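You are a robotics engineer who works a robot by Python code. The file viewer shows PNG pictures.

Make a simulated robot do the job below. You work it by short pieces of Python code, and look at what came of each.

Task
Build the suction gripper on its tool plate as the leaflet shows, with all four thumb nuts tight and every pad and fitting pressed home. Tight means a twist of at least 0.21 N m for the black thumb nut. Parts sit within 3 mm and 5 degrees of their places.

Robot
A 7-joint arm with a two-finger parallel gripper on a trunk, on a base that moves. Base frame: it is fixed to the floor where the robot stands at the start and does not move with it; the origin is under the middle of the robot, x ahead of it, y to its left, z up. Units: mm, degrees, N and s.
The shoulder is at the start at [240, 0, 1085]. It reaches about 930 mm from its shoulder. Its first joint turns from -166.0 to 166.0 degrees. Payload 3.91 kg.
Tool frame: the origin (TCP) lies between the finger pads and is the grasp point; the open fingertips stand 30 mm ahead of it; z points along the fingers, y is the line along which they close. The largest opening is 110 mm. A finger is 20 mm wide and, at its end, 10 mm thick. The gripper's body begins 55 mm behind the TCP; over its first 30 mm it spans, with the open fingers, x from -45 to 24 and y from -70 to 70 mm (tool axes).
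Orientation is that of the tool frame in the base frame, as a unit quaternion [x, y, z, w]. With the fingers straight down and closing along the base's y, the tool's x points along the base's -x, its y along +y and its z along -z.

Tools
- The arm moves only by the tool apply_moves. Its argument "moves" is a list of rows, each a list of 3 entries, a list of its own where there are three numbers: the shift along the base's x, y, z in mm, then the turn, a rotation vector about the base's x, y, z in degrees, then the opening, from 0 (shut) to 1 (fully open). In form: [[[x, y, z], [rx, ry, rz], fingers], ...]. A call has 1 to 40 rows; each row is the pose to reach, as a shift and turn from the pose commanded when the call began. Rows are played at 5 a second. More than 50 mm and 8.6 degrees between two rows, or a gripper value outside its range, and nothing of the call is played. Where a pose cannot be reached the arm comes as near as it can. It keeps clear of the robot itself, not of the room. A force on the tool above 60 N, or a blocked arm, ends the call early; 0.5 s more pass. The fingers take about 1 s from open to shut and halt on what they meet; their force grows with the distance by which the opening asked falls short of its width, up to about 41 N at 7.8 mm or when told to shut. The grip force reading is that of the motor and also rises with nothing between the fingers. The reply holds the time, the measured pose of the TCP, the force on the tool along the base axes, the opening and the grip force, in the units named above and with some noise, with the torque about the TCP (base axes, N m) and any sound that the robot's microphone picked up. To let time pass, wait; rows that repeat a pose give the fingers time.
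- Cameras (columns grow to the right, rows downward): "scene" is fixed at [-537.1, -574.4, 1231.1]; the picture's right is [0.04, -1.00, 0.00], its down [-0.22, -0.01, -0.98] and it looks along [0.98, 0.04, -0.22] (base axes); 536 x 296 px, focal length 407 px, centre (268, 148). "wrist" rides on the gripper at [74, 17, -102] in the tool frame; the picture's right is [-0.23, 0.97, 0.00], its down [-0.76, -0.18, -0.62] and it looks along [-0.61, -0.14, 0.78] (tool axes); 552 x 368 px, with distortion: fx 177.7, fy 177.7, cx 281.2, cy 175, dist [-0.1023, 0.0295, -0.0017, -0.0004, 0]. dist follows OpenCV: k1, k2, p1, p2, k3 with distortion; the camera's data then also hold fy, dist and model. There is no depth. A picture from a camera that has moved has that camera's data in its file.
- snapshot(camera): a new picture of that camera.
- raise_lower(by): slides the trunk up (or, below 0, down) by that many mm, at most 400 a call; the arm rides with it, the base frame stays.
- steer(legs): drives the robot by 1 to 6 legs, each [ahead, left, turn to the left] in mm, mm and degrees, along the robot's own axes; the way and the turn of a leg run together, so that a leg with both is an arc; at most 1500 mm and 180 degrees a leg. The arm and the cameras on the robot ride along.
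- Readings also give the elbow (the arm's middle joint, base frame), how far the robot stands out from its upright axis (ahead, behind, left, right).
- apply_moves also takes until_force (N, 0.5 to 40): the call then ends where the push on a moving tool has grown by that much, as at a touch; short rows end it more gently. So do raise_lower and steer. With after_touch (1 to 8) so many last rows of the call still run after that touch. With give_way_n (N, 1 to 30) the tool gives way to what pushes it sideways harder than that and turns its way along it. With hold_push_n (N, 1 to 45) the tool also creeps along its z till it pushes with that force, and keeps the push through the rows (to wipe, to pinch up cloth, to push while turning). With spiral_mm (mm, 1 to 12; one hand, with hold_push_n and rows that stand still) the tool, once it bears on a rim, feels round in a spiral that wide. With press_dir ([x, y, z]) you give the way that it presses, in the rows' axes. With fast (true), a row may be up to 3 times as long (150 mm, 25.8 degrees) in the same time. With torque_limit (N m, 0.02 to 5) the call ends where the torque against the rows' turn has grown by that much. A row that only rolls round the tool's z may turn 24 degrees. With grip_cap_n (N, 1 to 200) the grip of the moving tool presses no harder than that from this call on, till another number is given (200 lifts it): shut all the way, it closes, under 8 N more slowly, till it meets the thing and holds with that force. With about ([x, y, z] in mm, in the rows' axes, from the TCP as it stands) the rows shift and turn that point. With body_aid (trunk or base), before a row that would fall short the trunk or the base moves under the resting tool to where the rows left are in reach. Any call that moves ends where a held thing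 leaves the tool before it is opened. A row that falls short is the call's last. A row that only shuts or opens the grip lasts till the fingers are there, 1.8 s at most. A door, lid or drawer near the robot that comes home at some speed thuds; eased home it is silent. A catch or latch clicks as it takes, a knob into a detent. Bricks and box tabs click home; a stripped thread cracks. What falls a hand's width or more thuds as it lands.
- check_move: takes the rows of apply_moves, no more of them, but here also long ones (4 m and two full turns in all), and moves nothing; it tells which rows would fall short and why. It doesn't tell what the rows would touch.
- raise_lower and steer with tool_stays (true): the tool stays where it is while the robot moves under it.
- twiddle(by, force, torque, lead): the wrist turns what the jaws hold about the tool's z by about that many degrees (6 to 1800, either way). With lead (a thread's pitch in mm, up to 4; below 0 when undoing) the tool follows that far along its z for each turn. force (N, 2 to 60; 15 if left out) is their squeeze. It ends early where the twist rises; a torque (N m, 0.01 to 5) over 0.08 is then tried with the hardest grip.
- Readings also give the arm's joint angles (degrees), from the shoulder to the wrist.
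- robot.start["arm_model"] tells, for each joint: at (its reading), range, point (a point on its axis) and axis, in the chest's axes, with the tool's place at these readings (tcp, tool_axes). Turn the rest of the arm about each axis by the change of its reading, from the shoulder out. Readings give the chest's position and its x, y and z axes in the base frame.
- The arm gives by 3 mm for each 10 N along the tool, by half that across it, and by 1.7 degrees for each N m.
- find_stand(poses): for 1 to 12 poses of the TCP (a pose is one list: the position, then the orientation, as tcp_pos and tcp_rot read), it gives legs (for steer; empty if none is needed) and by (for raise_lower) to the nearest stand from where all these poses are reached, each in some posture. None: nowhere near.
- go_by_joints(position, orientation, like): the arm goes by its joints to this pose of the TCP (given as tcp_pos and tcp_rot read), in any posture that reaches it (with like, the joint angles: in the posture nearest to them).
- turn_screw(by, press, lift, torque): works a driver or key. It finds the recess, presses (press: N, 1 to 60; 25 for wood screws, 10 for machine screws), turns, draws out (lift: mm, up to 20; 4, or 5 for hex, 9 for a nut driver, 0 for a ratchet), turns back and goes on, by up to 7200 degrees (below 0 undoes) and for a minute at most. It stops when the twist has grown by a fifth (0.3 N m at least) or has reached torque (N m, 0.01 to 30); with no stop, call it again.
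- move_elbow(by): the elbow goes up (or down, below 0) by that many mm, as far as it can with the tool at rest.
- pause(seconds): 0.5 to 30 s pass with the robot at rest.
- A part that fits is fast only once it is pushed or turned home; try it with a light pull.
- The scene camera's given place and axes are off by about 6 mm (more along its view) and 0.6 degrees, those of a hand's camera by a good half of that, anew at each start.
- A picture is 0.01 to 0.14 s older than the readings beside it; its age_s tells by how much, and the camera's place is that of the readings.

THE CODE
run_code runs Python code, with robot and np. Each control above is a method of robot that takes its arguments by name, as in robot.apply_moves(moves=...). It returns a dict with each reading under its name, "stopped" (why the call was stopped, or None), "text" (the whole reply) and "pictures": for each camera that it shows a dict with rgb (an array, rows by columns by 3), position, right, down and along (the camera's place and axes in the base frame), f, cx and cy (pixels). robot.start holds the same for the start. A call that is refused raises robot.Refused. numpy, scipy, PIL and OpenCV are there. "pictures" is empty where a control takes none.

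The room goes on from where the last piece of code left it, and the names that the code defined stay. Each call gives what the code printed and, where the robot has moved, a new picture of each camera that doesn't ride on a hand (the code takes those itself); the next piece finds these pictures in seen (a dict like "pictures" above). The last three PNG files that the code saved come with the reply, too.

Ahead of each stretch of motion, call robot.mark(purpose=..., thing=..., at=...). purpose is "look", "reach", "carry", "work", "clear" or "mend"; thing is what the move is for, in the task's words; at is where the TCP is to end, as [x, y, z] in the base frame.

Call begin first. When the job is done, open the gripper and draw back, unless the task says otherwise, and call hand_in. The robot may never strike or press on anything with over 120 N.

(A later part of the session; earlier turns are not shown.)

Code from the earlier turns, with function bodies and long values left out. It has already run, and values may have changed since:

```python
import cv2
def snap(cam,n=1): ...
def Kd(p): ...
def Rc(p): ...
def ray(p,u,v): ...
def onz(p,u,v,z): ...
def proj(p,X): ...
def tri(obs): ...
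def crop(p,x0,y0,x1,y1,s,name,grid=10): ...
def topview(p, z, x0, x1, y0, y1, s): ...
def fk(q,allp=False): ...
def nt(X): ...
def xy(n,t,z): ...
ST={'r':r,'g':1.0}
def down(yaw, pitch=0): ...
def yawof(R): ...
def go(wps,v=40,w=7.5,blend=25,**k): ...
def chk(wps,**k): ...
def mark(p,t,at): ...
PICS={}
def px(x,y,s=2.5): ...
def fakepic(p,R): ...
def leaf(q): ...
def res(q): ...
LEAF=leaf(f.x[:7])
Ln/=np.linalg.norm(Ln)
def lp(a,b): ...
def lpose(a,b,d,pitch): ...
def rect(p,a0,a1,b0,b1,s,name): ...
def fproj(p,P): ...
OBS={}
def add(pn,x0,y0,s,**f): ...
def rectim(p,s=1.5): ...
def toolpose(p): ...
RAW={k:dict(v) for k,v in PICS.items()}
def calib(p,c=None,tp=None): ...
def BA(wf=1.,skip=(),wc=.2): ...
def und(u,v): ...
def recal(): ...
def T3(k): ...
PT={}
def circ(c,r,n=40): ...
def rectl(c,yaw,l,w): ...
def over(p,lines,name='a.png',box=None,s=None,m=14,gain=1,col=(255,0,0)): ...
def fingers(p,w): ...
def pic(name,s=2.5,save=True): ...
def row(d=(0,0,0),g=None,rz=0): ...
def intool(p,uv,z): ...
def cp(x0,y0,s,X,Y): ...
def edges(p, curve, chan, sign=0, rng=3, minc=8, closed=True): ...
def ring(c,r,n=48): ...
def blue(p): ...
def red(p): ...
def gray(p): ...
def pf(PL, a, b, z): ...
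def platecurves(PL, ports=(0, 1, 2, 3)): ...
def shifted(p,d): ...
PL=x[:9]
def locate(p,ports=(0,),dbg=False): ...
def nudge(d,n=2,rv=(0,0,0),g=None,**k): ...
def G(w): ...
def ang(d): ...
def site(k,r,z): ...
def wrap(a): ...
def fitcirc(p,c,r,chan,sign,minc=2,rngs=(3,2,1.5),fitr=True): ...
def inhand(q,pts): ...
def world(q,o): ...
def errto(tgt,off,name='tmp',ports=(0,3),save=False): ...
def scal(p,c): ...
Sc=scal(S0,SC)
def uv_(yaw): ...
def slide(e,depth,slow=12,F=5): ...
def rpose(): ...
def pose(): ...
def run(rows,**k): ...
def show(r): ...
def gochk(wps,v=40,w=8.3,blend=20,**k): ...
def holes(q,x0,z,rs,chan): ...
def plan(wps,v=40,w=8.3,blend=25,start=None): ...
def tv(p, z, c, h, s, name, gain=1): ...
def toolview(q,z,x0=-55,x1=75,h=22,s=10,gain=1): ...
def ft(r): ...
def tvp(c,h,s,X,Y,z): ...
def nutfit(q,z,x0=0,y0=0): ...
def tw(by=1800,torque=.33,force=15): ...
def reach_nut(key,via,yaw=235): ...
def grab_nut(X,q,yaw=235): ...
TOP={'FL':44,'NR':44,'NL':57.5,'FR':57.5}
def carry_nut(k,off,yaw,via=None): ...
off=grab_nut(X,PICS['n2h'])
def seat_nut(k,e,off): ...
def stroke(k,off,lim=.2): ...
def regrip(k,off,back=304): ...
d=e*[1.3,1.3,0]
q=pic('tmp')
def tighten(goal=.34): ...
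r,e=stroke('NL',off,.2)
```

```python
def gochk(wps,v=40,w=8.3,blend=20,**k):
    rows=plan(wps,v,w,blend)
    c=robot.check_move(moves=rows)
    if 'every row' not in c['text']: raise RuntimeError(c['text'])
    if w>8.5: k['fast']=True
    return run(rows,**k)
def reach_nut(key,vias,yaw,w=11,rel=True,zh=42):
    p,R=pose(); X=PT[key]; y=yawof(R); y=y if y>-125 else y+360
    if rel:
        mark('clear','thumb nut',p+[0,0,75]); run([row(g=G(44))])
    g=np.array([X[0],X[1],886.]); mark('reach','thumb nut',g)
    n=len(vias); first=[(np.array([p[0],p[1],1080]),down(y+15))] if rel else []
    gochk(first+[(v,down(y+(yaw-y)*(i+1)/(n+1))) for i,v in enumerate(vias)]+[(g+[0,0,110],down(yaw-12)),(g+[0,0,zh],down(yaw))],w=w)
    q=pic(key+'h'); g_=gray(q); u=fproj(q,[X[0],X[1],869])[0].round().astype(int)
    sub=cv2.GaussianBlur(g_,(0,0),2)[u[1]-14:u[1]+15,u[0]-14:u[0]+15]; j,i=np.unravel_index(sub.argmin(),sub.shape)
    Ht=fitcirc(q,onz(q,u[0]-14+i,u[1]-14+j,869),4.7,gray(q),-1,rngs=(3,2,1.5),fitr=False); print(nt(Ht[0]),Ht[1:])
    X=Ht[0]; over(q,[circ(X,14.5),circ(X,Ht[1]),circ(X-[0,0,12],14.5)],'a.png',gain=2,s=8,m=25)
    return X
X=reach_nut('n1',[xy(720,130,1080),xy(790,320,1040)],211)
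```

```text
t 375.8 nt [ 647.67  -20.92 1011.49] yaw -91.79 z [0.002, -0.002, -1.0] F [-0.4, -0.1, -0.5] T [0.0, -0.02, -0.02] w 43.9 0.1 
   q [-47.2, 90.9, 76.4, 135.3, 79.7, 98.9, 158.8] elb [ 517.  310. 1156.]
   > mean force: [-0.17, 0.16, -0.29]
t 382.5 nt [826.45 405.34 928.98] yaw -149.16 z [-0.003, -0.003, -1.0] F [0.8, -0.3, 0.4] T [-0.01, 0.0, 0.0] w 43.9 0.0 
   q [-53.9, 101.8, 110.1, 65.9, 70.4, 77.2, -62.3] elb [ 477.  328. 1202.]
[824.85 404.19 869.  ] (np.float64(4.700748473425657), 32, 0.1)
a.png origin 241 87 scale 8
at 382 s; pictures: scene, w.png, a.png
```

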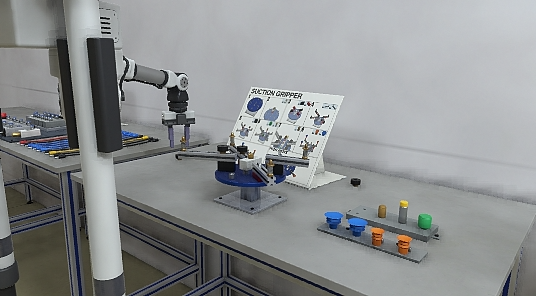

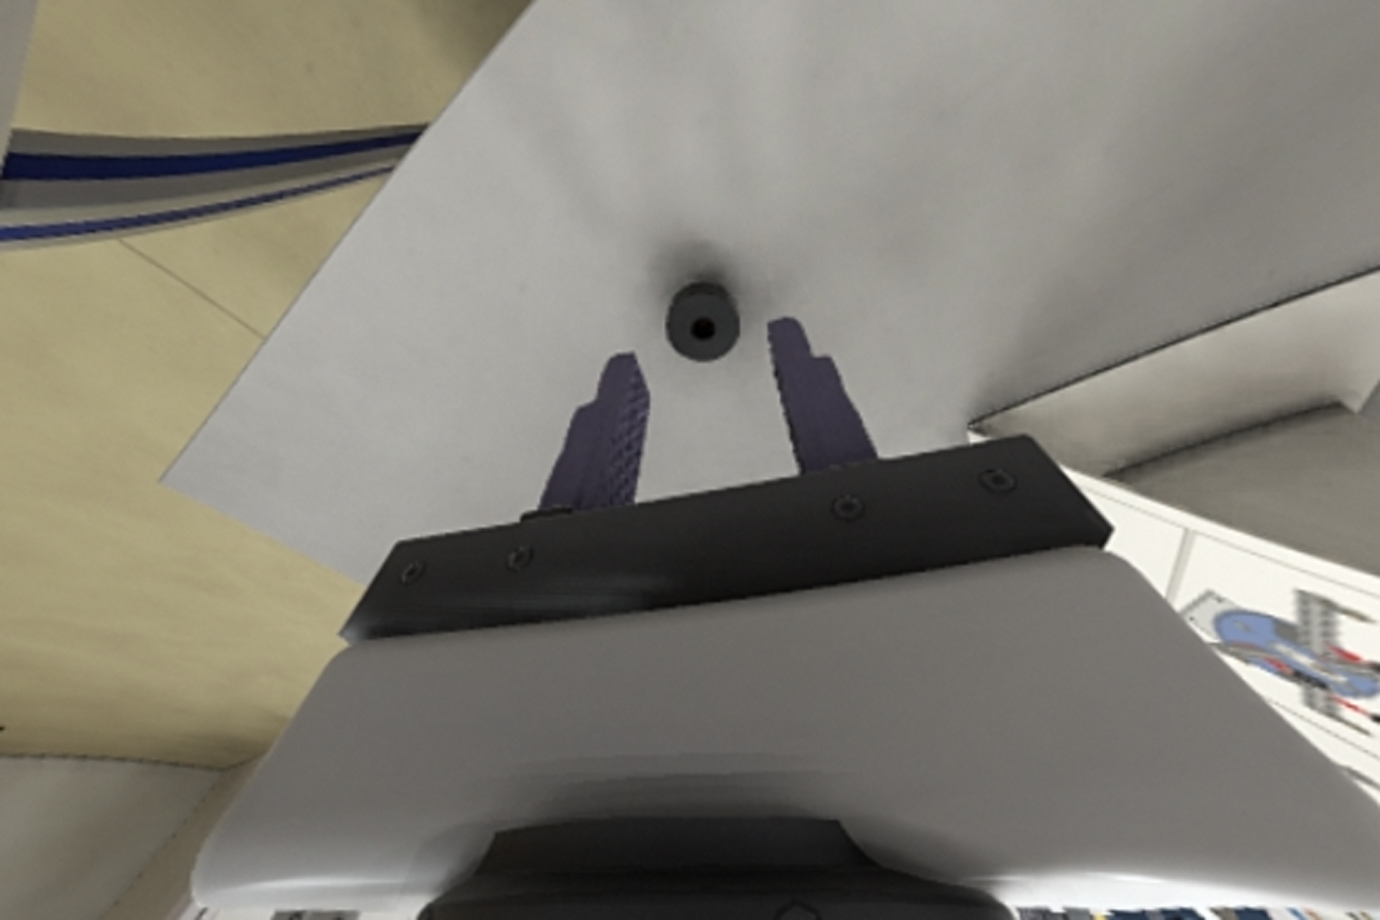

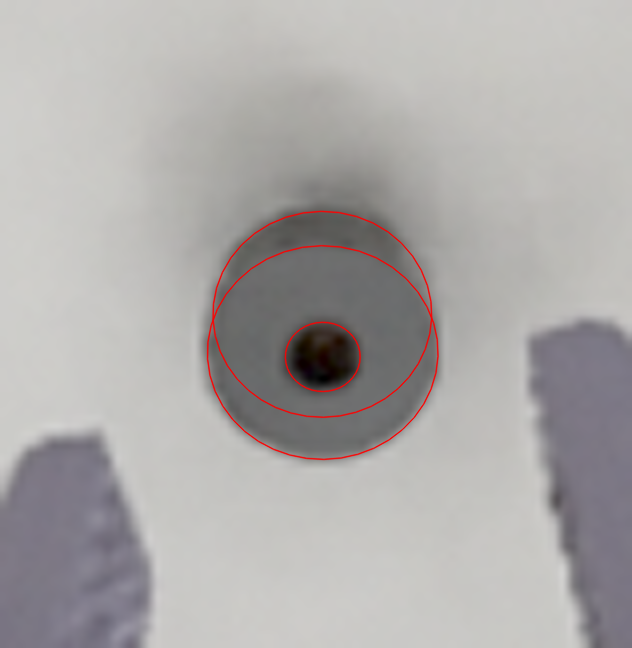

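```python
def carry_nut(k,off,yaw,vias):
    R=down(yaw); tgt=site(k,75,TOP[k]+7)-R.apply(off); p,_=pose()
    mark('carry','thumb nut',site(k,75,TOP[k]+33))
    gochk([(p+[0,0,50],)]+[(v,) for v in vias]+[(np.array([tgt[0],tgt[1],1075]),R),(tgt,)],v=40,blend=22)
    q=locate(pic('nut'+k),(0,3)); o,Ht=nutfit(q,17)
    over(q,[c[0] for c in platecurves(PL,(0,3))]+[circ(site(j,75,z),3.5) for j,z in TOP.items()]+[circ(*Ht[:2])],box=(120,0,440,230))
    e=site(k,75,TOP[k])-world(q,off); print(nt(e)); return e,q
off=grab_nut(X,PICS['n1h'],211)
e,q=carry_nut('NR',off,211,[xy(770,240,1078)])
```

```text
t 383.7 nt [824.3  402.4  884.14] yaw -149.36 z [-0.003, -0.001, -1.0] F [-0.7, 0.8, -0.1] T [-0.01, 0.03, 0.02] w 43.9 0.2 
   q [-53.6, 98.5, 112.1, 66.1, 72.5, 73.9, -62.9] elb [ 483.  329. 1180.]
   nut in hand [ 0.55 -0.91 17.  ] [ 4.95 32.    0.1 ]
t 384.8 nt [824.1  404.53 885.13] yaw -149.33 z [-0.004, -0.0, -1.0] F [-0.1, -0.1, 1.7] T [0.01, -0.03, 0.01] w 28.7 41.0 
   q [-53.8, 98.5, 112.1, 66.2, 72.5, 73.8, -62.8] elb [ 481.  331. 1183.]
   nut in hand [-0.46 -0.21 17.  ] [ 4.92 32.    0.1 ]
t 389.4 nt [ 649.04 -153.16 1016.5 ] yaw -148.78 z [0.003, 0.0, -1.0] F [0.5, -0.3, -0.2] T [-0.01, -0.02, -0.02] w 28.7 41.0 
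   q [-25.5, 108.8, 85.3, 128.4, 72.4, 82.1, -157.6] elb [ 600.  202. 1260.]
   locate [-0.58 -0.06  0.1 ] n 114 med 0.08
   nut in hand [-0.62 -0.3  17.  ] [ 4.89 32.    0.16]
a.png origin 120 0 scale 4
[ 2.66  2.67 -7.55]
at 389 s; pictures: scene, w.png, a.png
```

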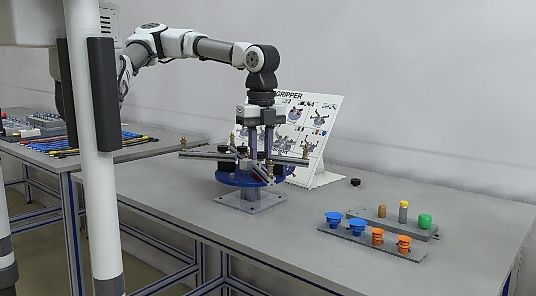

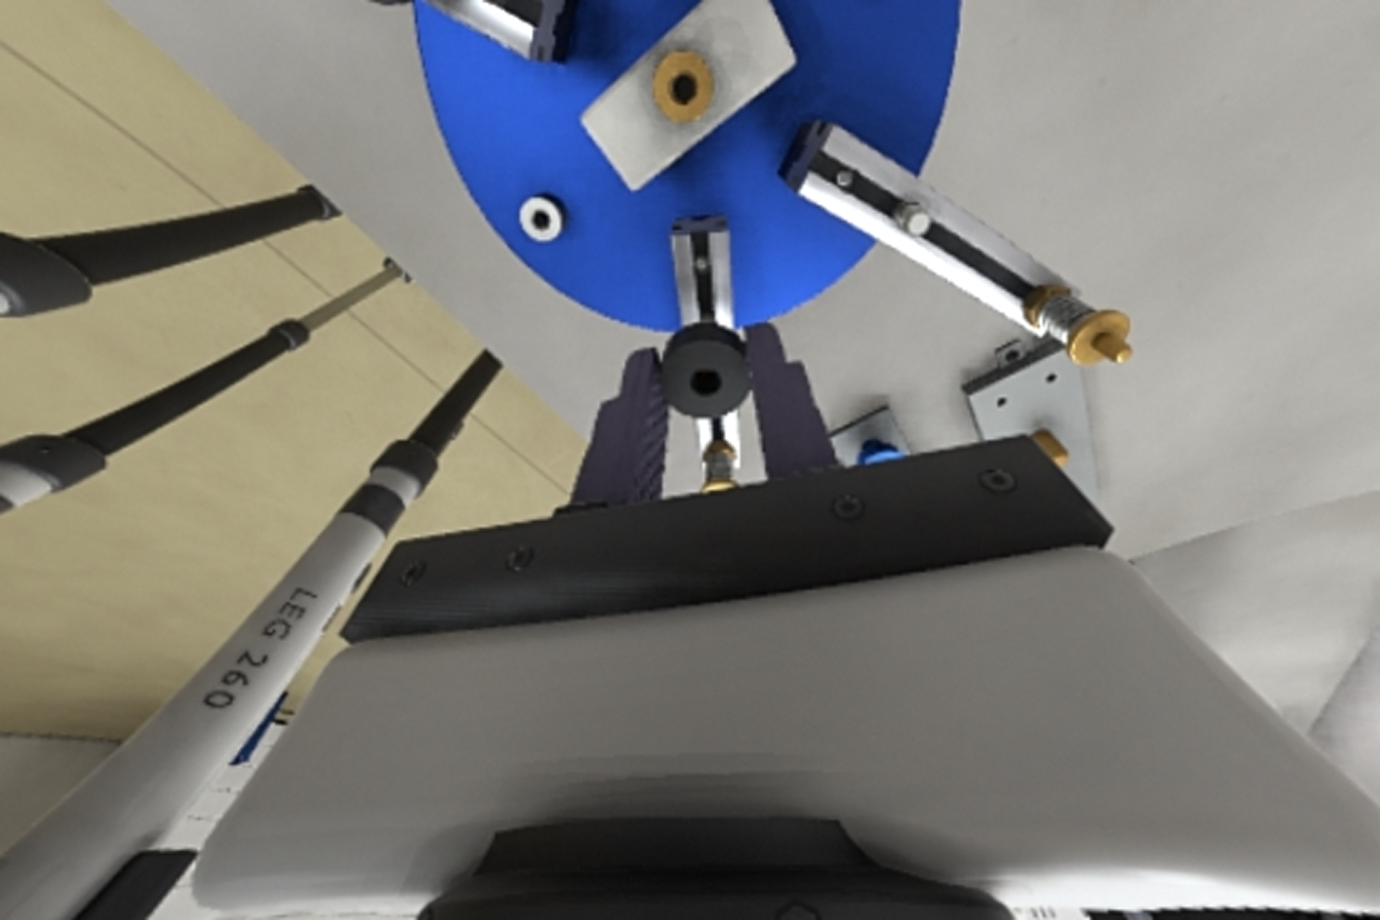

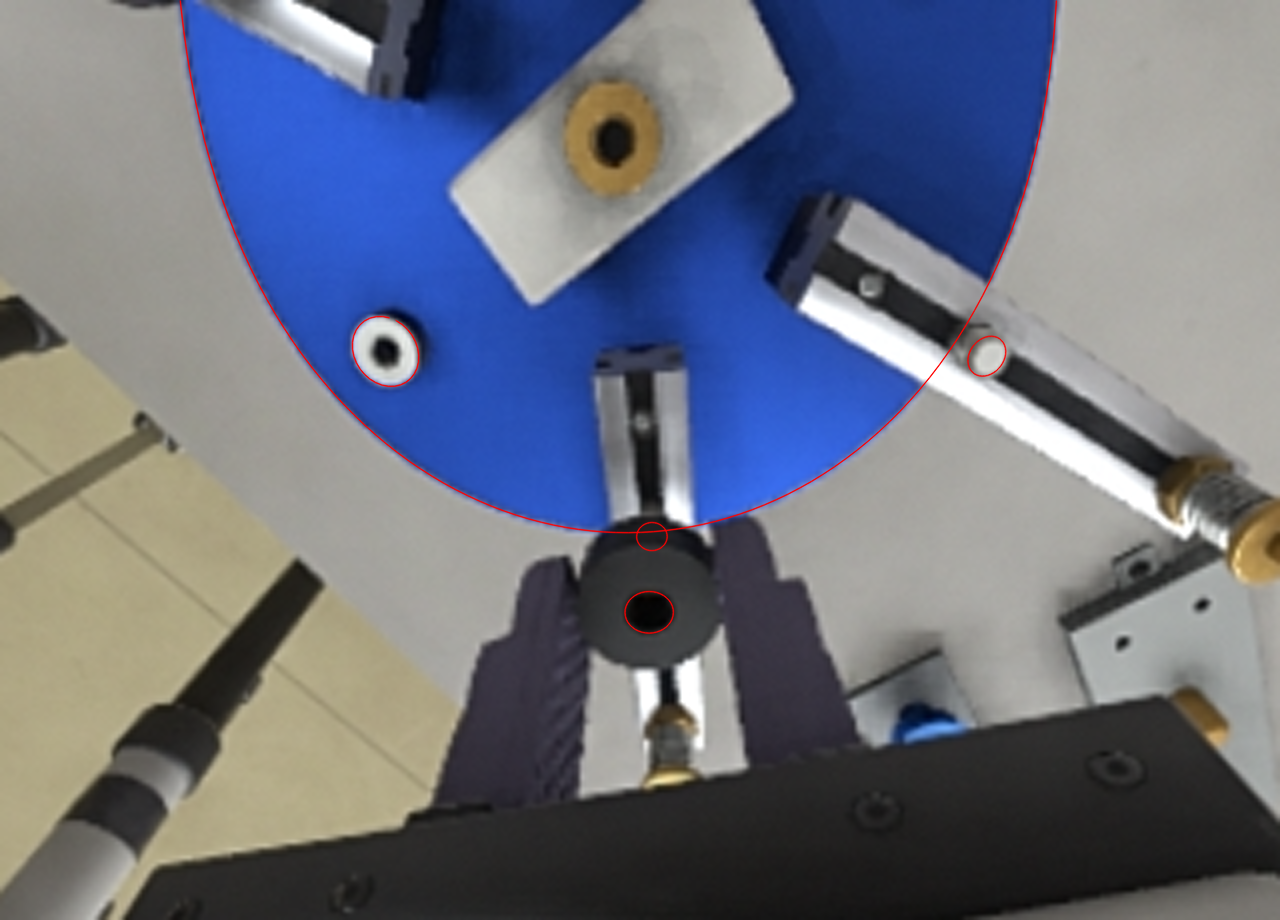

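```python
off=np.array([-.3,-.2,36.2]); e=site('NR',75,44)-world(q,off)
nudge(e+[0,0,3],3)
e,q=errto(site('NR',75,44),off)
e=seat_nut('NR',e,off)
if e[2]>2: r,e=stroke('NR',off)
```

```text
t 390.3 nt [ 652.95 -150.55 1010.21] yaw -148.71 z [0.002, 0.001, -1.0] F [0.3, -0.4, -0.2] T [-0.02, -0.01, -0.04] w 28.7 41.1 
   q [-25.9, 108.5, 86.1, 128.3, 73.1, 81.8, -157.0] elb [ 603.  203. 1260.]
   locate [-1.08  0.66  1.17] n 111 med 0.07
   err [-0.79 -0.83 -2.64]
t 392.0 nt [ 650.29 -148.88 1007.8 ] yaw -148.77 z [0.003, 0.003, -1.0] F [-0.3, -0.2, 0.4] T [0.0, -0.01, 0.01] w 28.7 41.1 
   q [-25.8, 108.3, 86.5, 128.7, 73.5, 81.4, -157.3] elb [ 600.  205. 1258.]
   > stopped in row 6: the force on the tool changed by as much as was asked; the commanded pose now lies on the row's line, as far along as the tool got
   locate [ 0.06 -1.58  0.06] n 110 med 0.07
   err [ 0.75 -0.34  0.88]
at 392 s; pictures: scene
```

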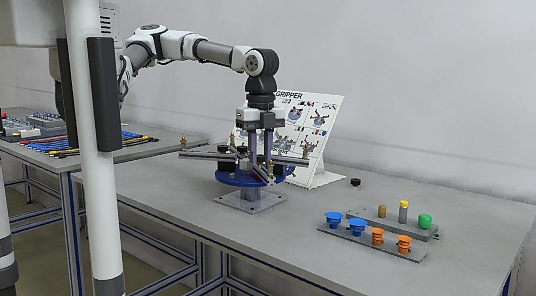

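```python
def ease(k,e,off):
    d=e*[1.1,1.1,0]
    r=run([row(d+[0,0,-z]) for z in (0,1.2,2.4,3.6,4.8,6,7.2)],until_force=4)
    e,q=errto(site(k,75,TOP[k]),off); return e
e=ease('NR',e,off)
if e[2]>2.5: r,e=stroke('NR',off)
```

```text
t 393.5 nt [ 652.45 -149.63 1008.76] yaw -148.76 z [0.002, 0.003, -1.0] F [-0.9, 0.0, 0.3] T [0.0, 0.04, -0.01] w 28.7 41.0 
   q [-25.8, 108.3, 86.6, 128.5, 73.5, 81.4, -157.2] elb [ 602.  205. 1257.]
   > stopped in row 5: the force on the tool changed by as much as was asked; the commanded pose now lies on the row's line, as far along as the tool got
   locate [-1.16 -0.97 -0.87] n 111 med 0.07
   err [-0.17 -0.17  0.85]
at 393 s; pictures: scene
```

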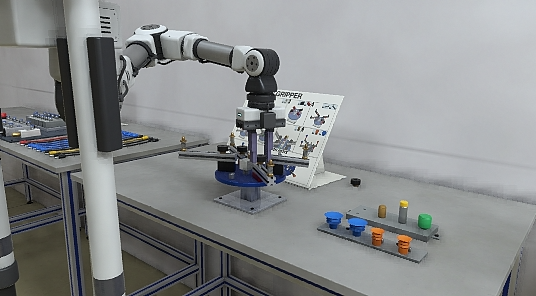

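```python
r=run([row() for i in range(3)],hold_push_n=4,spiral_mm=1.5); ft(r)
e,q=errto(site('NR',75,44),off); print(ST['Rc'].inv().apply(e)); o,Ht=nutfit(q,16.2)
over(q,[circ(Ht[0],14.5),circ(*Ht[:2]),circ(Ht[0]-[0,0,12],14.5)],'a.png',gain=2)
```

```text
t 398.3 nt [ 652.02 -151.34 1004.28] yaw -149.46 z [0.001, 0.001, -1.0] F [-0.8, -1.3, -0.1] T [-0.05, 0.0, 0.0] w 28.6 41.1 
   q [-25.6, 108.2, 87.2, 128.6, 73.9, 81.0, -156.7] elb [ 599.  207. 1257.]
   > mean force: [-0.53, 0.15, 3.26]
   > the tool went since the first touch: [-0.4, -0.2, -3.2]
   > stopped in row 3: it sank and bears again, or is held from two sides; the commanded pose is now the measured one
   tool F [-0.37 -0.4  -3.26] T [-0.043, -0.026, -0.0]
   locate [-1.49  0.15 -0.38] n 110 med 0.08
   err [0.59 0.48 4.84]
[ 0.66  0.38 -4.84]
   nut in hand [-0.16 -0.15 16.2 ] [ 4.87 32.    0.12]
a.png origin 249 115 scale 14
at 398 s; pictures: scene, a.png
```

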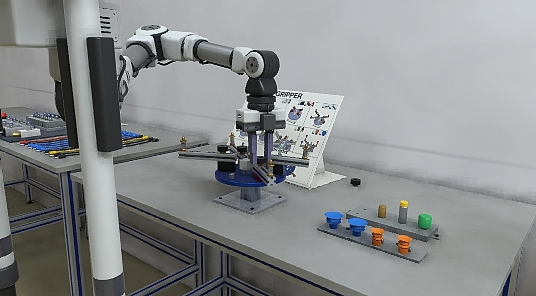

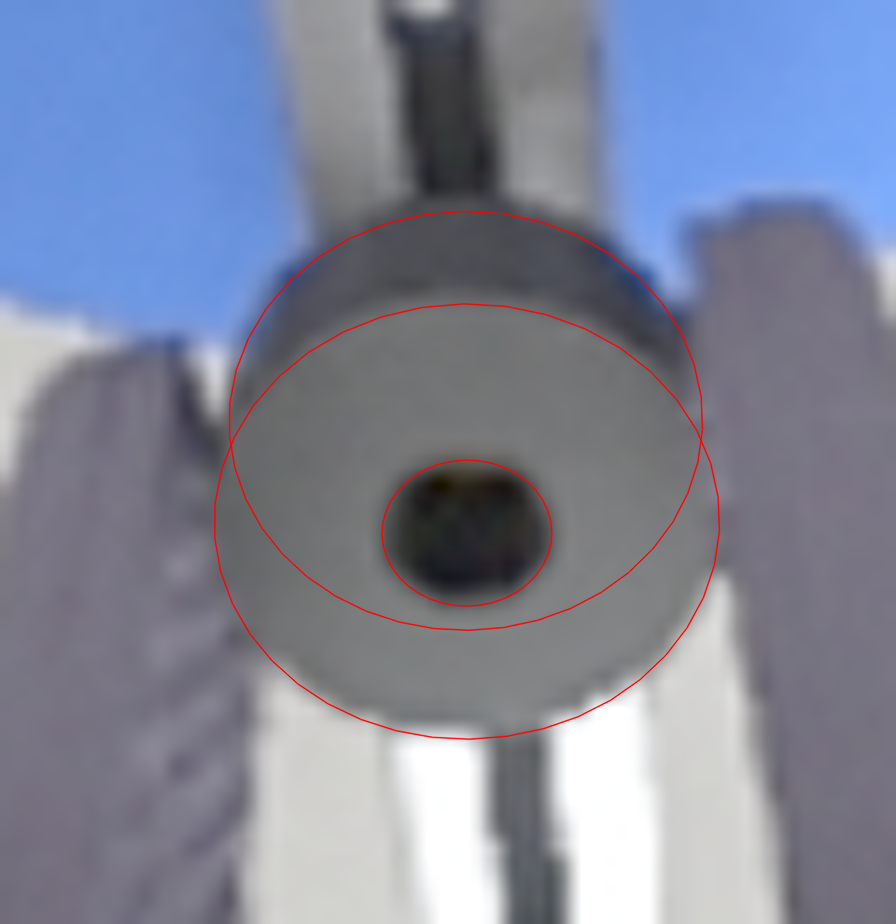

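```python
def rundown(k,off):
    r,e=stroke(k,off)
    for i in range(5):
        if r['stopped']: break
        regrip(k,off); r,e=stroke(k,off)
    print('depth',e[2],r['stopped'])
    if r['stopped'] and e[2]>8: return tighten()
print(rundown('NR',off)); q=pic('tmp')
```

```text
t 402.0 nt [ 651.51 -150.16 1002.98] yaw -93.53 z [-0.002, 0.001, -1.0] F [-0.1, -4.1, 2.2] T [-0.01, 0.04, 0.0] w 28.6 41.0 
   q [-23.3, 89.1, 78.4, 128.7, 83.3, 99.6, 143.7] elb [ 624.  205. 1142.]
   locate [-0.83 -0.89 -0.23] n 138 med 0.11
   err [0.2  0.57 5.99]
   turned 300.4
t 405.8 nt [ 650.49 -149.39 1001.36] yaw -149.27 z [0.004, 0.003, -1.0] F [0.4, -0.2, 0.1] T [0.04, -0.02, -0.02] w 40.3 0.1 
   q [-25.7, 109.6, 87.7, 128.8, 73.2, 79.8, -156.5] elb [ 600.  202. 1262.]
   locate [-0.4  -1.17  0.42] n 110 med 0.07
   err [ 0.89 -0.43  7.26]
t 406.6 nt [ 652.45 -151.74 1002.18] yaw -149.33 z [0.003, 0.003, -1.0] F [-1.2, 1.2, 1.0] T [0.04, 0.0, 0.01] w 28.8 40.8 
   q [-25.6, 109.6, 87.7, 128.6, 73.0, 79.9, -156.4] elb [ 599.  202. 1262.]
t 410.3 nt [ 652.67 -150.63 1001.67] yaw -93.30 z [-0.002, 0.004, -1.0] F [0.7, 1.2, 0.6] T [0.03, -0.03, 0.06] w 28.8 41.2 
   q [-23.2, 89.4, 78.4, 128.5, 83.0, 99.5, 143.5] elb [ 625.  206. 1143.]
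   locate [-1.84 -0.46 -0.48] n 137 med 0.13
   err [0.12 0.54 7.55]
   turned 299.9
t 414.2 nt [ 652.61 -150.8  1001.27] yaw -149.40 z [-0.003, -0.002, -1.0] F [0.1, 0.1, -0.8] T [-0.03, -0.02, 0.01] w 39.6 0.0 
   q [-25.7, 109.2, 88.4, 128.7, 73.7, 79.2, -156.2] elb [ 600.  204. 1263.]
   locate [-1.45  0.33  0.05] n 108 med 0.07
   err [-0.12 -0.21  7.72]
t 414.9 nt [ 652.27 -150.67 1001.21] yaw -149.41 z [-0.004, -0.001, -1.0] F [-0.5, 1.3, -0.8] T [0.03, 0.03, -0.01] w 28.1 40.6 
   q [-25.7, 109.2, 88.4, 128.7, 73.6, 79.2, -156.2] elb [ 601.  201. 1261.]
   > mean force: [-0.23, 0.38, -0.13]
t 418.6 nt [ 651.86 -150.46 1000.37] yaw -93.68 z [-0.0, -0.002, -1.0] F [-3.5, 0.7, -0.1] T [-0.02, 0.01, 0.03] w 28.1 40.7 
   q [-23.8, 90.0, 79.5, 128.9, 83.4, 98.0, 144.0] elb [ 623.  207. 1150.]
   locate [-1.73 -0.04 -0.71] n 138 med 0.12
   err [0.64 0.09 9.08]
   turned 300.2
t 422.5 nt [ 651.1  -150.12  999.09] yaw -149.37 z [0.0, -0.0, -1.0] F [0.1, 0.1, -1.0] T [0.0, 0.0, 0.02] w 40.4 0.1 
   q [-25.7, 111.0, 89.3, 128.9, 73.0, 77.5, -156.1] elb [ 594.  199. 1275.]
   locate [ 0.11 -0.24  0.42] n 110 med 0.07
   err [-0.22 -0.45  9.54]
t 423.1 nt [ 650.99 -150.14  998.99] yaw -149.31 z [0.0, 0.0, -1.0] F [-0.3, 0.3, 0.8] T [0.05, 0.0, 0.0] w 26.9 41.0 
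   q [-25.7, 111.0, 89.3, 128.9, 73.0, 77.5, -156.1] elb [ 594.  199. 1275.]
   > mean force: [0.01, -0.03, -0.1]
t 426.7 nt [ 651.76 -149.98  997.61] yaw -93.71 z [0.0, 0.001, -1.0] F [-3.6, -0.1, 2.5] T [0.03, 0.0, 0.0] w 26.9 41.0 
   q [-23.7, 90.5, 79.9, 128.9, 83.2, 97.6, 144.1] elb [ 624.  205. 1151.]
   locate [-1.61 -0.42  0.61] n 138 med 0.13
   err [ 0.69 -0.13 10.51]
   turned 300.2
t 430.8 nt [ 652.41 -150.52  996.25] yaw -149.24 z [-0.001, -0.002, -1.0] F [-0.9, 0.1, 0.1] T [0.0, -0.01, -0.01] w 39.8 0.1 
   q [-25.7, 110.7, 89.5, 128.9, 73.3, 77.5, -156.1] elb [ 598.  201. 1270.]
   locate [-1.    0.49  0.87] n 107 med 0.08
   err [-0.41 -0.69 11.92]
t 431.6 nt [ 652.04 -150.56  996.44] yaw -149.30 z [-0.001, -0.002, -1.0] F [-0.6, 0.5, 0.3] T [-0.02, 0.03, 0.01] w 28.0 41.3 
   q [-25.7, 110.7, 89.5, 128.9, 73.3, 77.5, -156.1] elb [ 598.  201. 1270.]
t 435.4 nt [ 650.84 -149.99  996.46] yaw -40.88 z [-0.0, -0.001, -1.0] F [-0.6, -0.4, -0.9] T [-0.01, -0.02, -0.13] w 28.0 41.0 
   q [-24.2, 93.1, 81.4, 129.1, 82.3, 94.6, 91.3] elb [ 619.  208. 1167.]
   > stopped in row 13: the torque grew by the amount asked; the commanded pose is now the measured one
   locate [-0.91 -0.74 -0.21] n 103 med 0.17
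   err [ 0.6   0.13 12.48]
   turned 247.39999999999998
depth 12.482360046810754 stopped in row 13: the torque grew by the amount asked; the commanded pose is now the measured one
t 436.8 nt [ 650.81 -149.41  996.48] yaw -69.75 z [-0.001, -0.001, -1.0] F [-0.3, -0.4, 0.8] T [-0.03, 0.04, 0.23] w 28.0 41.2 
   q [-24.1, 91.8, 80.8, 129.1, 82.8, 95.9, 120.2] elb [ 620.  207. 1158.]
t 438.1 nt [ 650.9  -148.87  996.82] yaw -99.62 z [0.0, -0.0, -1.0] F [3.1, 1.0, 0.4] T [0.04, 0.08, 0.3] w 28.0 40.8 
   q [-23.9, 90.6, 80.2, 129.1, 83.4, 97.1, 150.0] elb [ 623.  208. 1153.]
t 439.0 nt [ 650.43 -149.19  995.28] yaw -114.57 z [-0.0, 0.001, -1.0] F [0.4, -0.8, 0.1] T [0.03, 0.02, 0.32] w 28.0 41.5 
   q [-23.7, 89.1, 80.0, 129.1, 84.3, 98.3, 164.9] elb [ 622.  206. 1148.]
needs regrip
False
at 439 s; pictures: scene, w.png
```

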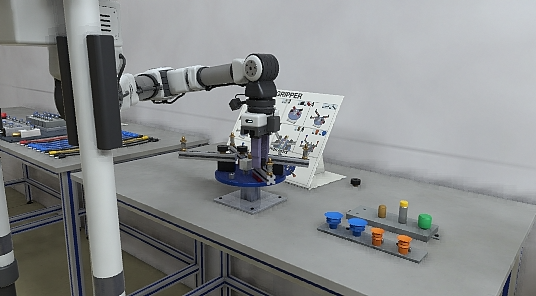

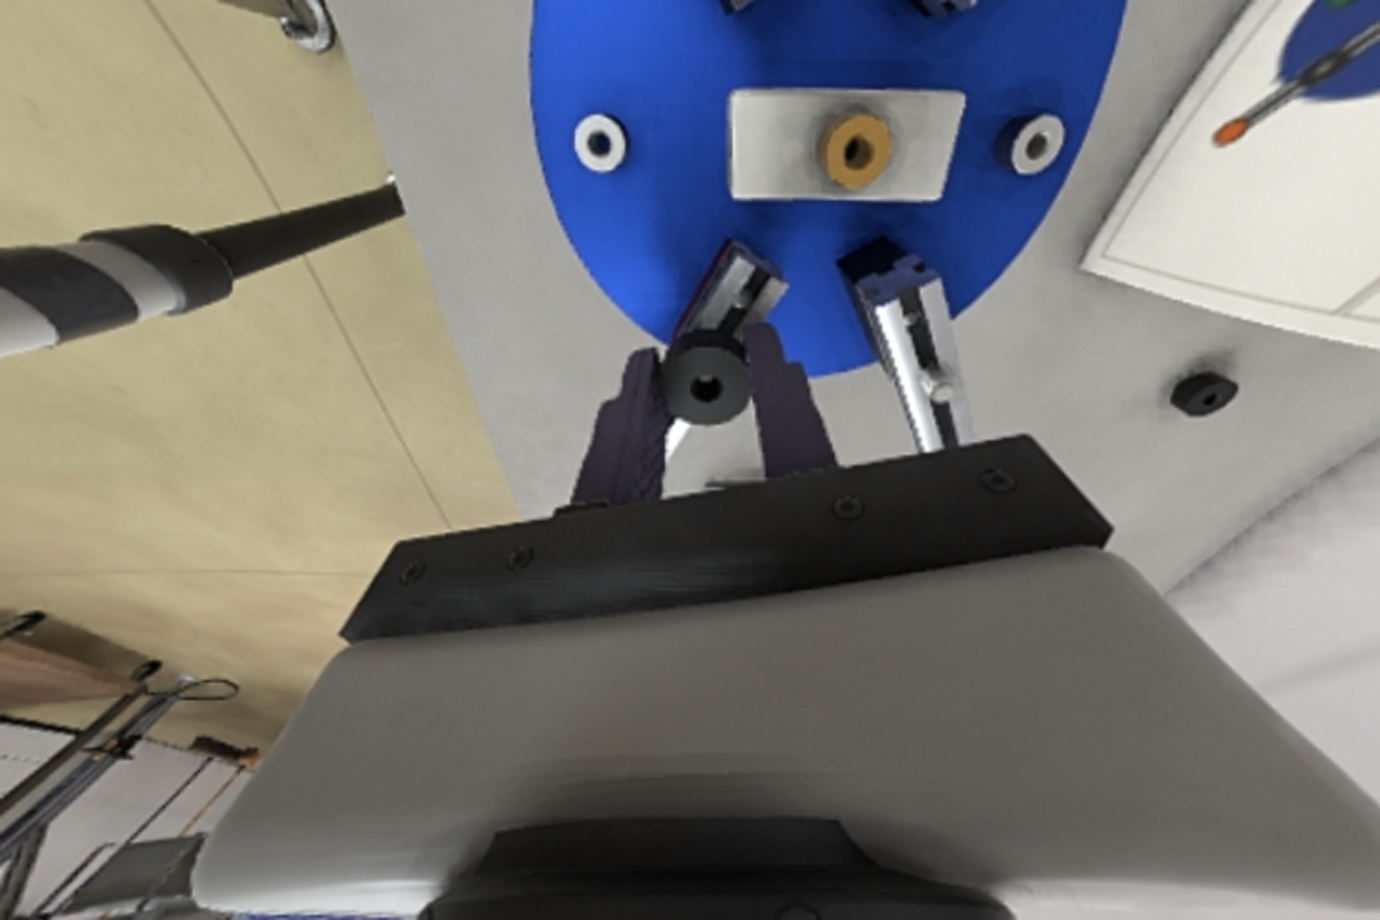

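```python
PICS['nr']=q; RAW['nr']=RAW['tmp']; add('nr',0,0,2.5,n4=(1211,398)); add('n8',0,0,2.5,n4=(253,431)) if 'n8' in PICS else None
X,e=T3('n4'); print(nt(X),e)
X=np.mean([onz(PICS[n],*uv,869) for n,uv in OBS['n4'].items()],0); print(nt(X),[nt(onz(PICS[n],*uv,869)) for n,uv in OBS['n4'].items()]); PT['n4']=X
print('TR',[ (nt(a),b) for a,b in [tri([(PICS['l1'],*px(301,404)),(Sc,344,95.5)])]])
print('BR',[ (nt(a),b) for a,b in [tri([(PICS['a3'],*px(475,203)),(PICS['l3'],*px(322,200)),(q,*px(1081,267))])]])
print('easel',nt(onz(PICS['a3'],*px(33,14),851)),nt(onz(Sc,346,177,851)))
for t in (-150,-158,-165): print(t,nt(ray(PICS['l1'],*px(301,404))))
o=PICS['l1']['position']; r_=ray(PICS['l1'],*px(301,404)); print(nt(o+r_*((LEAF[0]-o)@Ln)/(r_@Ln)))
```

```text
[1001.52 -224.68  866.22] [ 0.7  0.6 -0.7  0.1 -0.7  0.8  0.4  0.4 -0.9  0.3  0.3 -0.5]
[ 997.2  -223.56  869.  ] [array([ 997.49, -224.24,  869.  ]), array([ 995.52, -223.47,  869.  ]), array([ 995.83, -222.33,  869.  ]), array([ 996.56, -225.72,  869.  ]), array([ 998.61, -222.38,  869.  ]), array([ 999.19, -223.22,  869.  ])]
TR [(array([1019.68, -161.57, 1113.71]), [array([-0.3, -1.1]), array([ 0. , -0.5])])]
BR [(array([ 868.82, -145.19,  853.83]), [array([-0.4,  0.7]), array([ 0.6, -0.5]), array([-0.7,  1.2])])]
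easel [1059.43 -160.78  851.  ] [1044.04 -170.65  851.  ]
-150 [ 0.65 -0.76  0.04]
-158 [ 0.65 -0.76  0.04]
-165 [ 0.65 -0.76  0.04]
[1028.5  -171.58 1115.74]
at 439 s; pictures: none, as the robot has not moved
```

```python
p,R=pose()
mark('clear','thumb nut',p+[0,0,85]); run([row(g=G(44))])
gochk([(np.array([p[0],p[1],1085]),down(-85))],v=35)
X=PT['n4']; Rn=down(51.4,9); kc=np.array([X[0],X[1],863.]); g=kc-Rn.apply([0,0,23])
mark('reach','thumb nut',g)
r=robot.steer(legs=[[0,0,-18]]); ST['r']=r; ST['Rc']=rpose()[1]; show(r); print(r['robot x, y, heading'], nt(np.array(r['chest position'])+100*np.array(r['chest axes'][0])))
wps=[(xy(800,-330,1050),down(-30,3)),(g+xy(-25,-45,75),down(45,9)),(g+xy(0,-7,42),Rn)]
c_=chk(wps+[(g,)])
if 'every' in c_['text']:
    gochk(wps); q=pic('n4h')
```

```text
t 439.7 nt [ 651.36 -148.2   995.25] yaw -115.21 z [-0.0, -0.001, -1.0] F [-0.5, 0.1, 0.4] T [0.0, -0.01, -0.01] w 44.1 0.0 
   q [-23.7, 89.1, 79.9, 129.1, 84.3, 98.3, 165.5] elb [ 622.  206. 1148.]
   > mean force: [0.08, 0.35, -0.37]
t 441.3 nt [ 650.27 -150.52 1086.43] yaw -85.24 z [-0.006, -0.003, -1.0] F [0.3, -0.3, 0.6] T [0.01, -0.03, -0.02] w 44.1 0.0 
   q [-24.0, 101.0, 70.9, 124.6, 69.9, 98.6, 137.2] elb [ 615.  202. 1224.]
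t 442.8 nt [ 591.89 -319.48 1086.22] yaw -103.26 z [-0.005, -0.001, -1.0] F [0.0, 0.5, -0.1] T [0.01, 0.02, 0.04] w 44.1 0.0 
   q [-23.9, 101.0, 70.9, 124.6, 69.9, 98.6, 137.3] elb [ 666.   28. 1225.]
[37.6, -92.6, -41.8] [ 326.72  -63.13 1143.9 ]
23 every row is in reach
t 447.7 nt [ 997.28 -234.92  927.5 ] yaw 51.11 z [0.094, 0.126, -0.988] F [-0.2, 0.2, -0.2] T [0.02, -0.01, 0.02] w 44.1 0.0 
   q [-5.7, 92.8, 101.2, 39.0, 86.7, 90.7, 54.0] elb [ 691.  -82. 1156.]
at 448 s; pictures: scene, w.png
```

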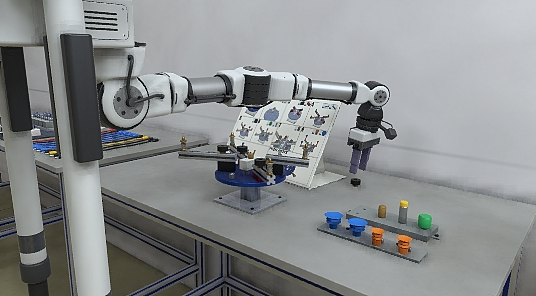

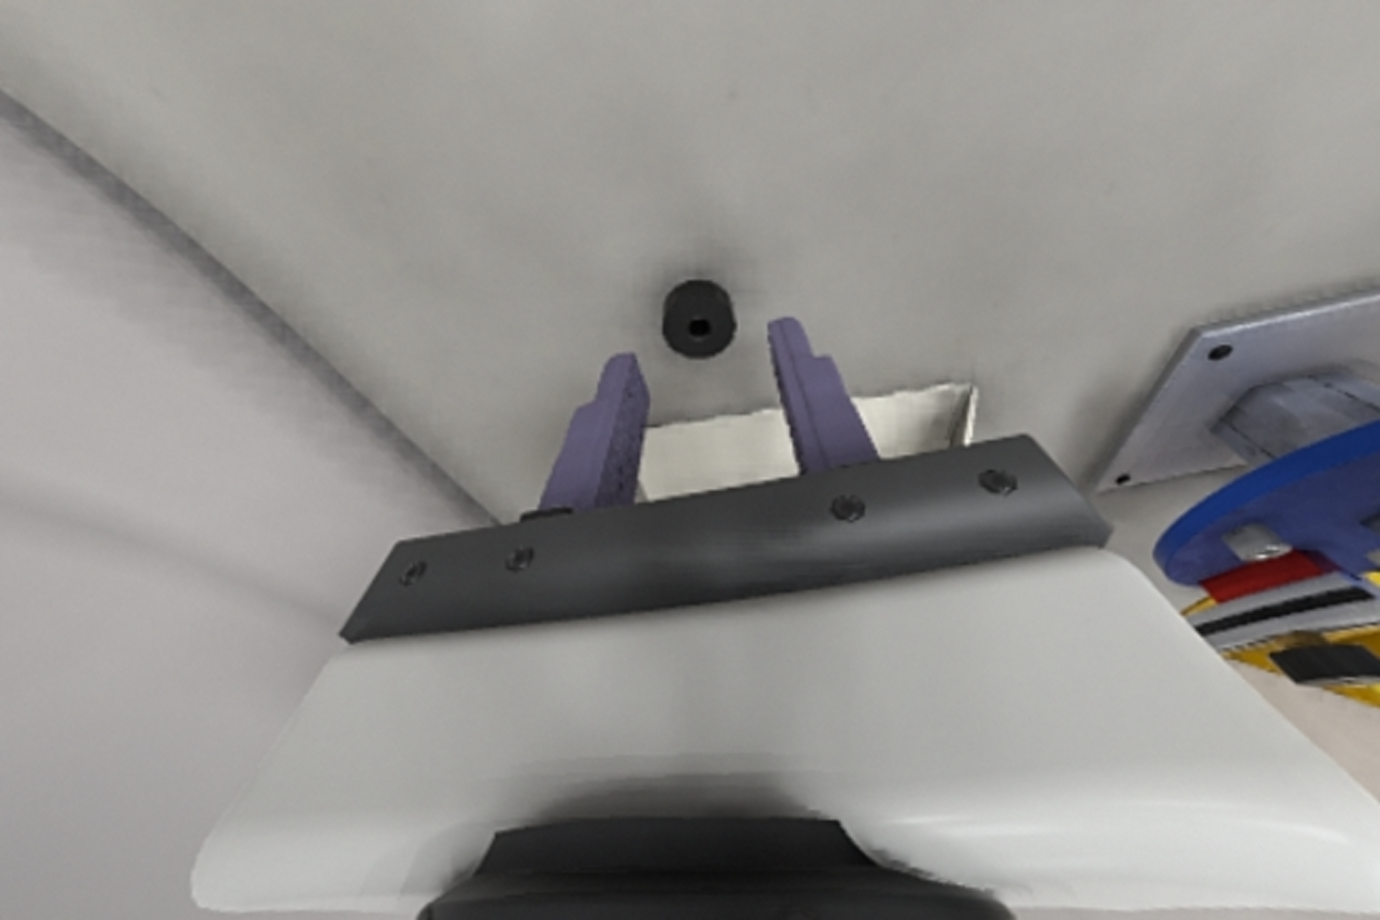

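```python
Ht=fitcirc(q,onz(q,*px(699,326),869),4.7,gray(q),-1,rngs=(3,2,1.5),fitr=False); X=Ht[0]; print(nt(X),Ht[1:])
kc=np.array([X[0],X[1],863.]); g=kc-Rn.apply([0,0,23])
gochk([(g+xy(0,-3,22),Rn),(g,)],v=20,blend=10)
ax=Rn.inv().apply([0,0,-1]); top=np.array([0,0,23])-ax*6
def nutfit2(q):
    Ht=fitcirc(q,world(q,top),4.7,gray(q),-1,rngs=(4,3,2),fitr=False); o=inhand(q,Ht[0]); print('   nut top in hand',o,'nominal',top,np.round(Ht[1:],2)); return o,Ht
q=pic('tmp',save=False); o,Ht=nutfit2(q); print(q['tcp'][2],g[2])
assert np.linalg.norm(o-top)<3
run([row(g=0)])
q=pic('tmp',save=False); o,Ht=nutfit2(q)
over(q,[circ(Ht[0],14.5),circ(*Ht[:2]),circ(Ht[0]-[0,0,12],14.5)],'a.png',gain=2)
```

```text
[ 999.42 -225.05  869.  ] (np.float64(4.692766316085189), 32, 0.44)
t 449.2 nt [ 998.98 -229.57  885.99] yaw 51.24 z [0.095, 0.125, -0.988] F [-0.7, -0.5, 0.9] T [-0.01, 0.02, -0.02] w 44.1 0.1 
   q [-5.5, 89.4, 102.3, 37.7, 87.8, 87.4, 54.6] elb [ 687.  -85. 1130.]
   nut top in hand [-1.76 -0.51 17.2 ] nominal [-0.94  0.   17.07] [ 4.7  30.    0.36]
885.9908016900932 885.7168318336882
t 450.2 nt [ 999.3  -228.76  885.56] yaw 51.23 z [0.098, 0.127, -0.987] F [-0.7, 0.4, -0.1] T [-0.03, 0.03, 0.0] w 26.8 41.4 
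   q [-5.7, 89.5, 102.4, 38.1, 88.0, 87.3, 54.3] elb [ 689.  -82. 1137.]
   > mean force: [-0.14, 0.07, -0.15]
   nut top in hand [-0.39  0.25 16.98] nominal [-0.94  0.   17.07] [ 4.7 32.   0.3]
a.png origin 250 114 scale 14
at 450 s; pictures: scene, a.png
```

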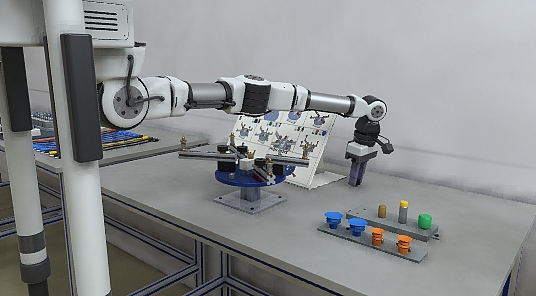

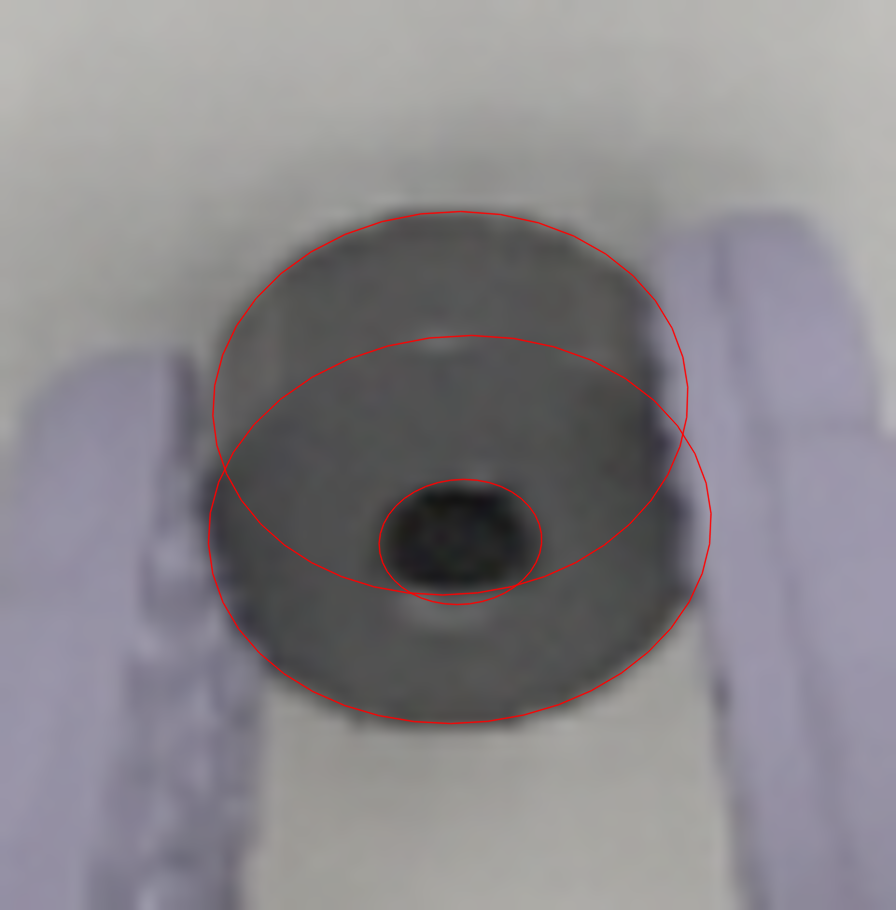

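```python
top=np.array([o[0],0.1,17]); off=top+ax*19.5
tgt=site('FR',75,TOP['FR']+6)-Rn.apply(off); p,_=pose()
mark('carry','thumb nut',site('FR',75,90))
gochk([(p+xy(-5,-10,50),),(xy(870,-250,1070),),(np.array([tgt[0],tgt[1],1078]),),(tgt,)],v=38,blend=22)
q=locate(pic('nutFR'),(0,3)); o,Ht=nutfit2(q)
over(q,[c[0] for c in platecurves(PL,(0,3))]+[circ(site(j,75,z),3.5) for j,z in TOP.items()]+[circ(*Ht[:2])],box=(120,0,440,230))
e=site('FR',75,TOP['FR'])-world(q,off); print(nt(e))
```

```text
t 453.8 nt [ 726.22 -150.8  1028.23] yaw 51.13 z [0.1, 0.125, -0.987] F [0.3, 0.5, 0.5] T [0.02, 0.02, 0.01] w 26.8 41.1 
   q [-48.2, 107.6, 86.4, 119.0, 75.4, 93.4, 16.2] elb [ 592.  152. 1255.]
   locate [-0.83 -0.41 -0.07] n 122 med 0.14
   nut top in hand [-0.59 -0.11 17.03] nominal [-0.39  0.1  17.  ] [ 4.7  27.    0.29]
a.png origin 120 0 scale 4
[ 0.53 -0.79 -5.9 ]
at 454 s; pictures: scene, w.png, a.png
```

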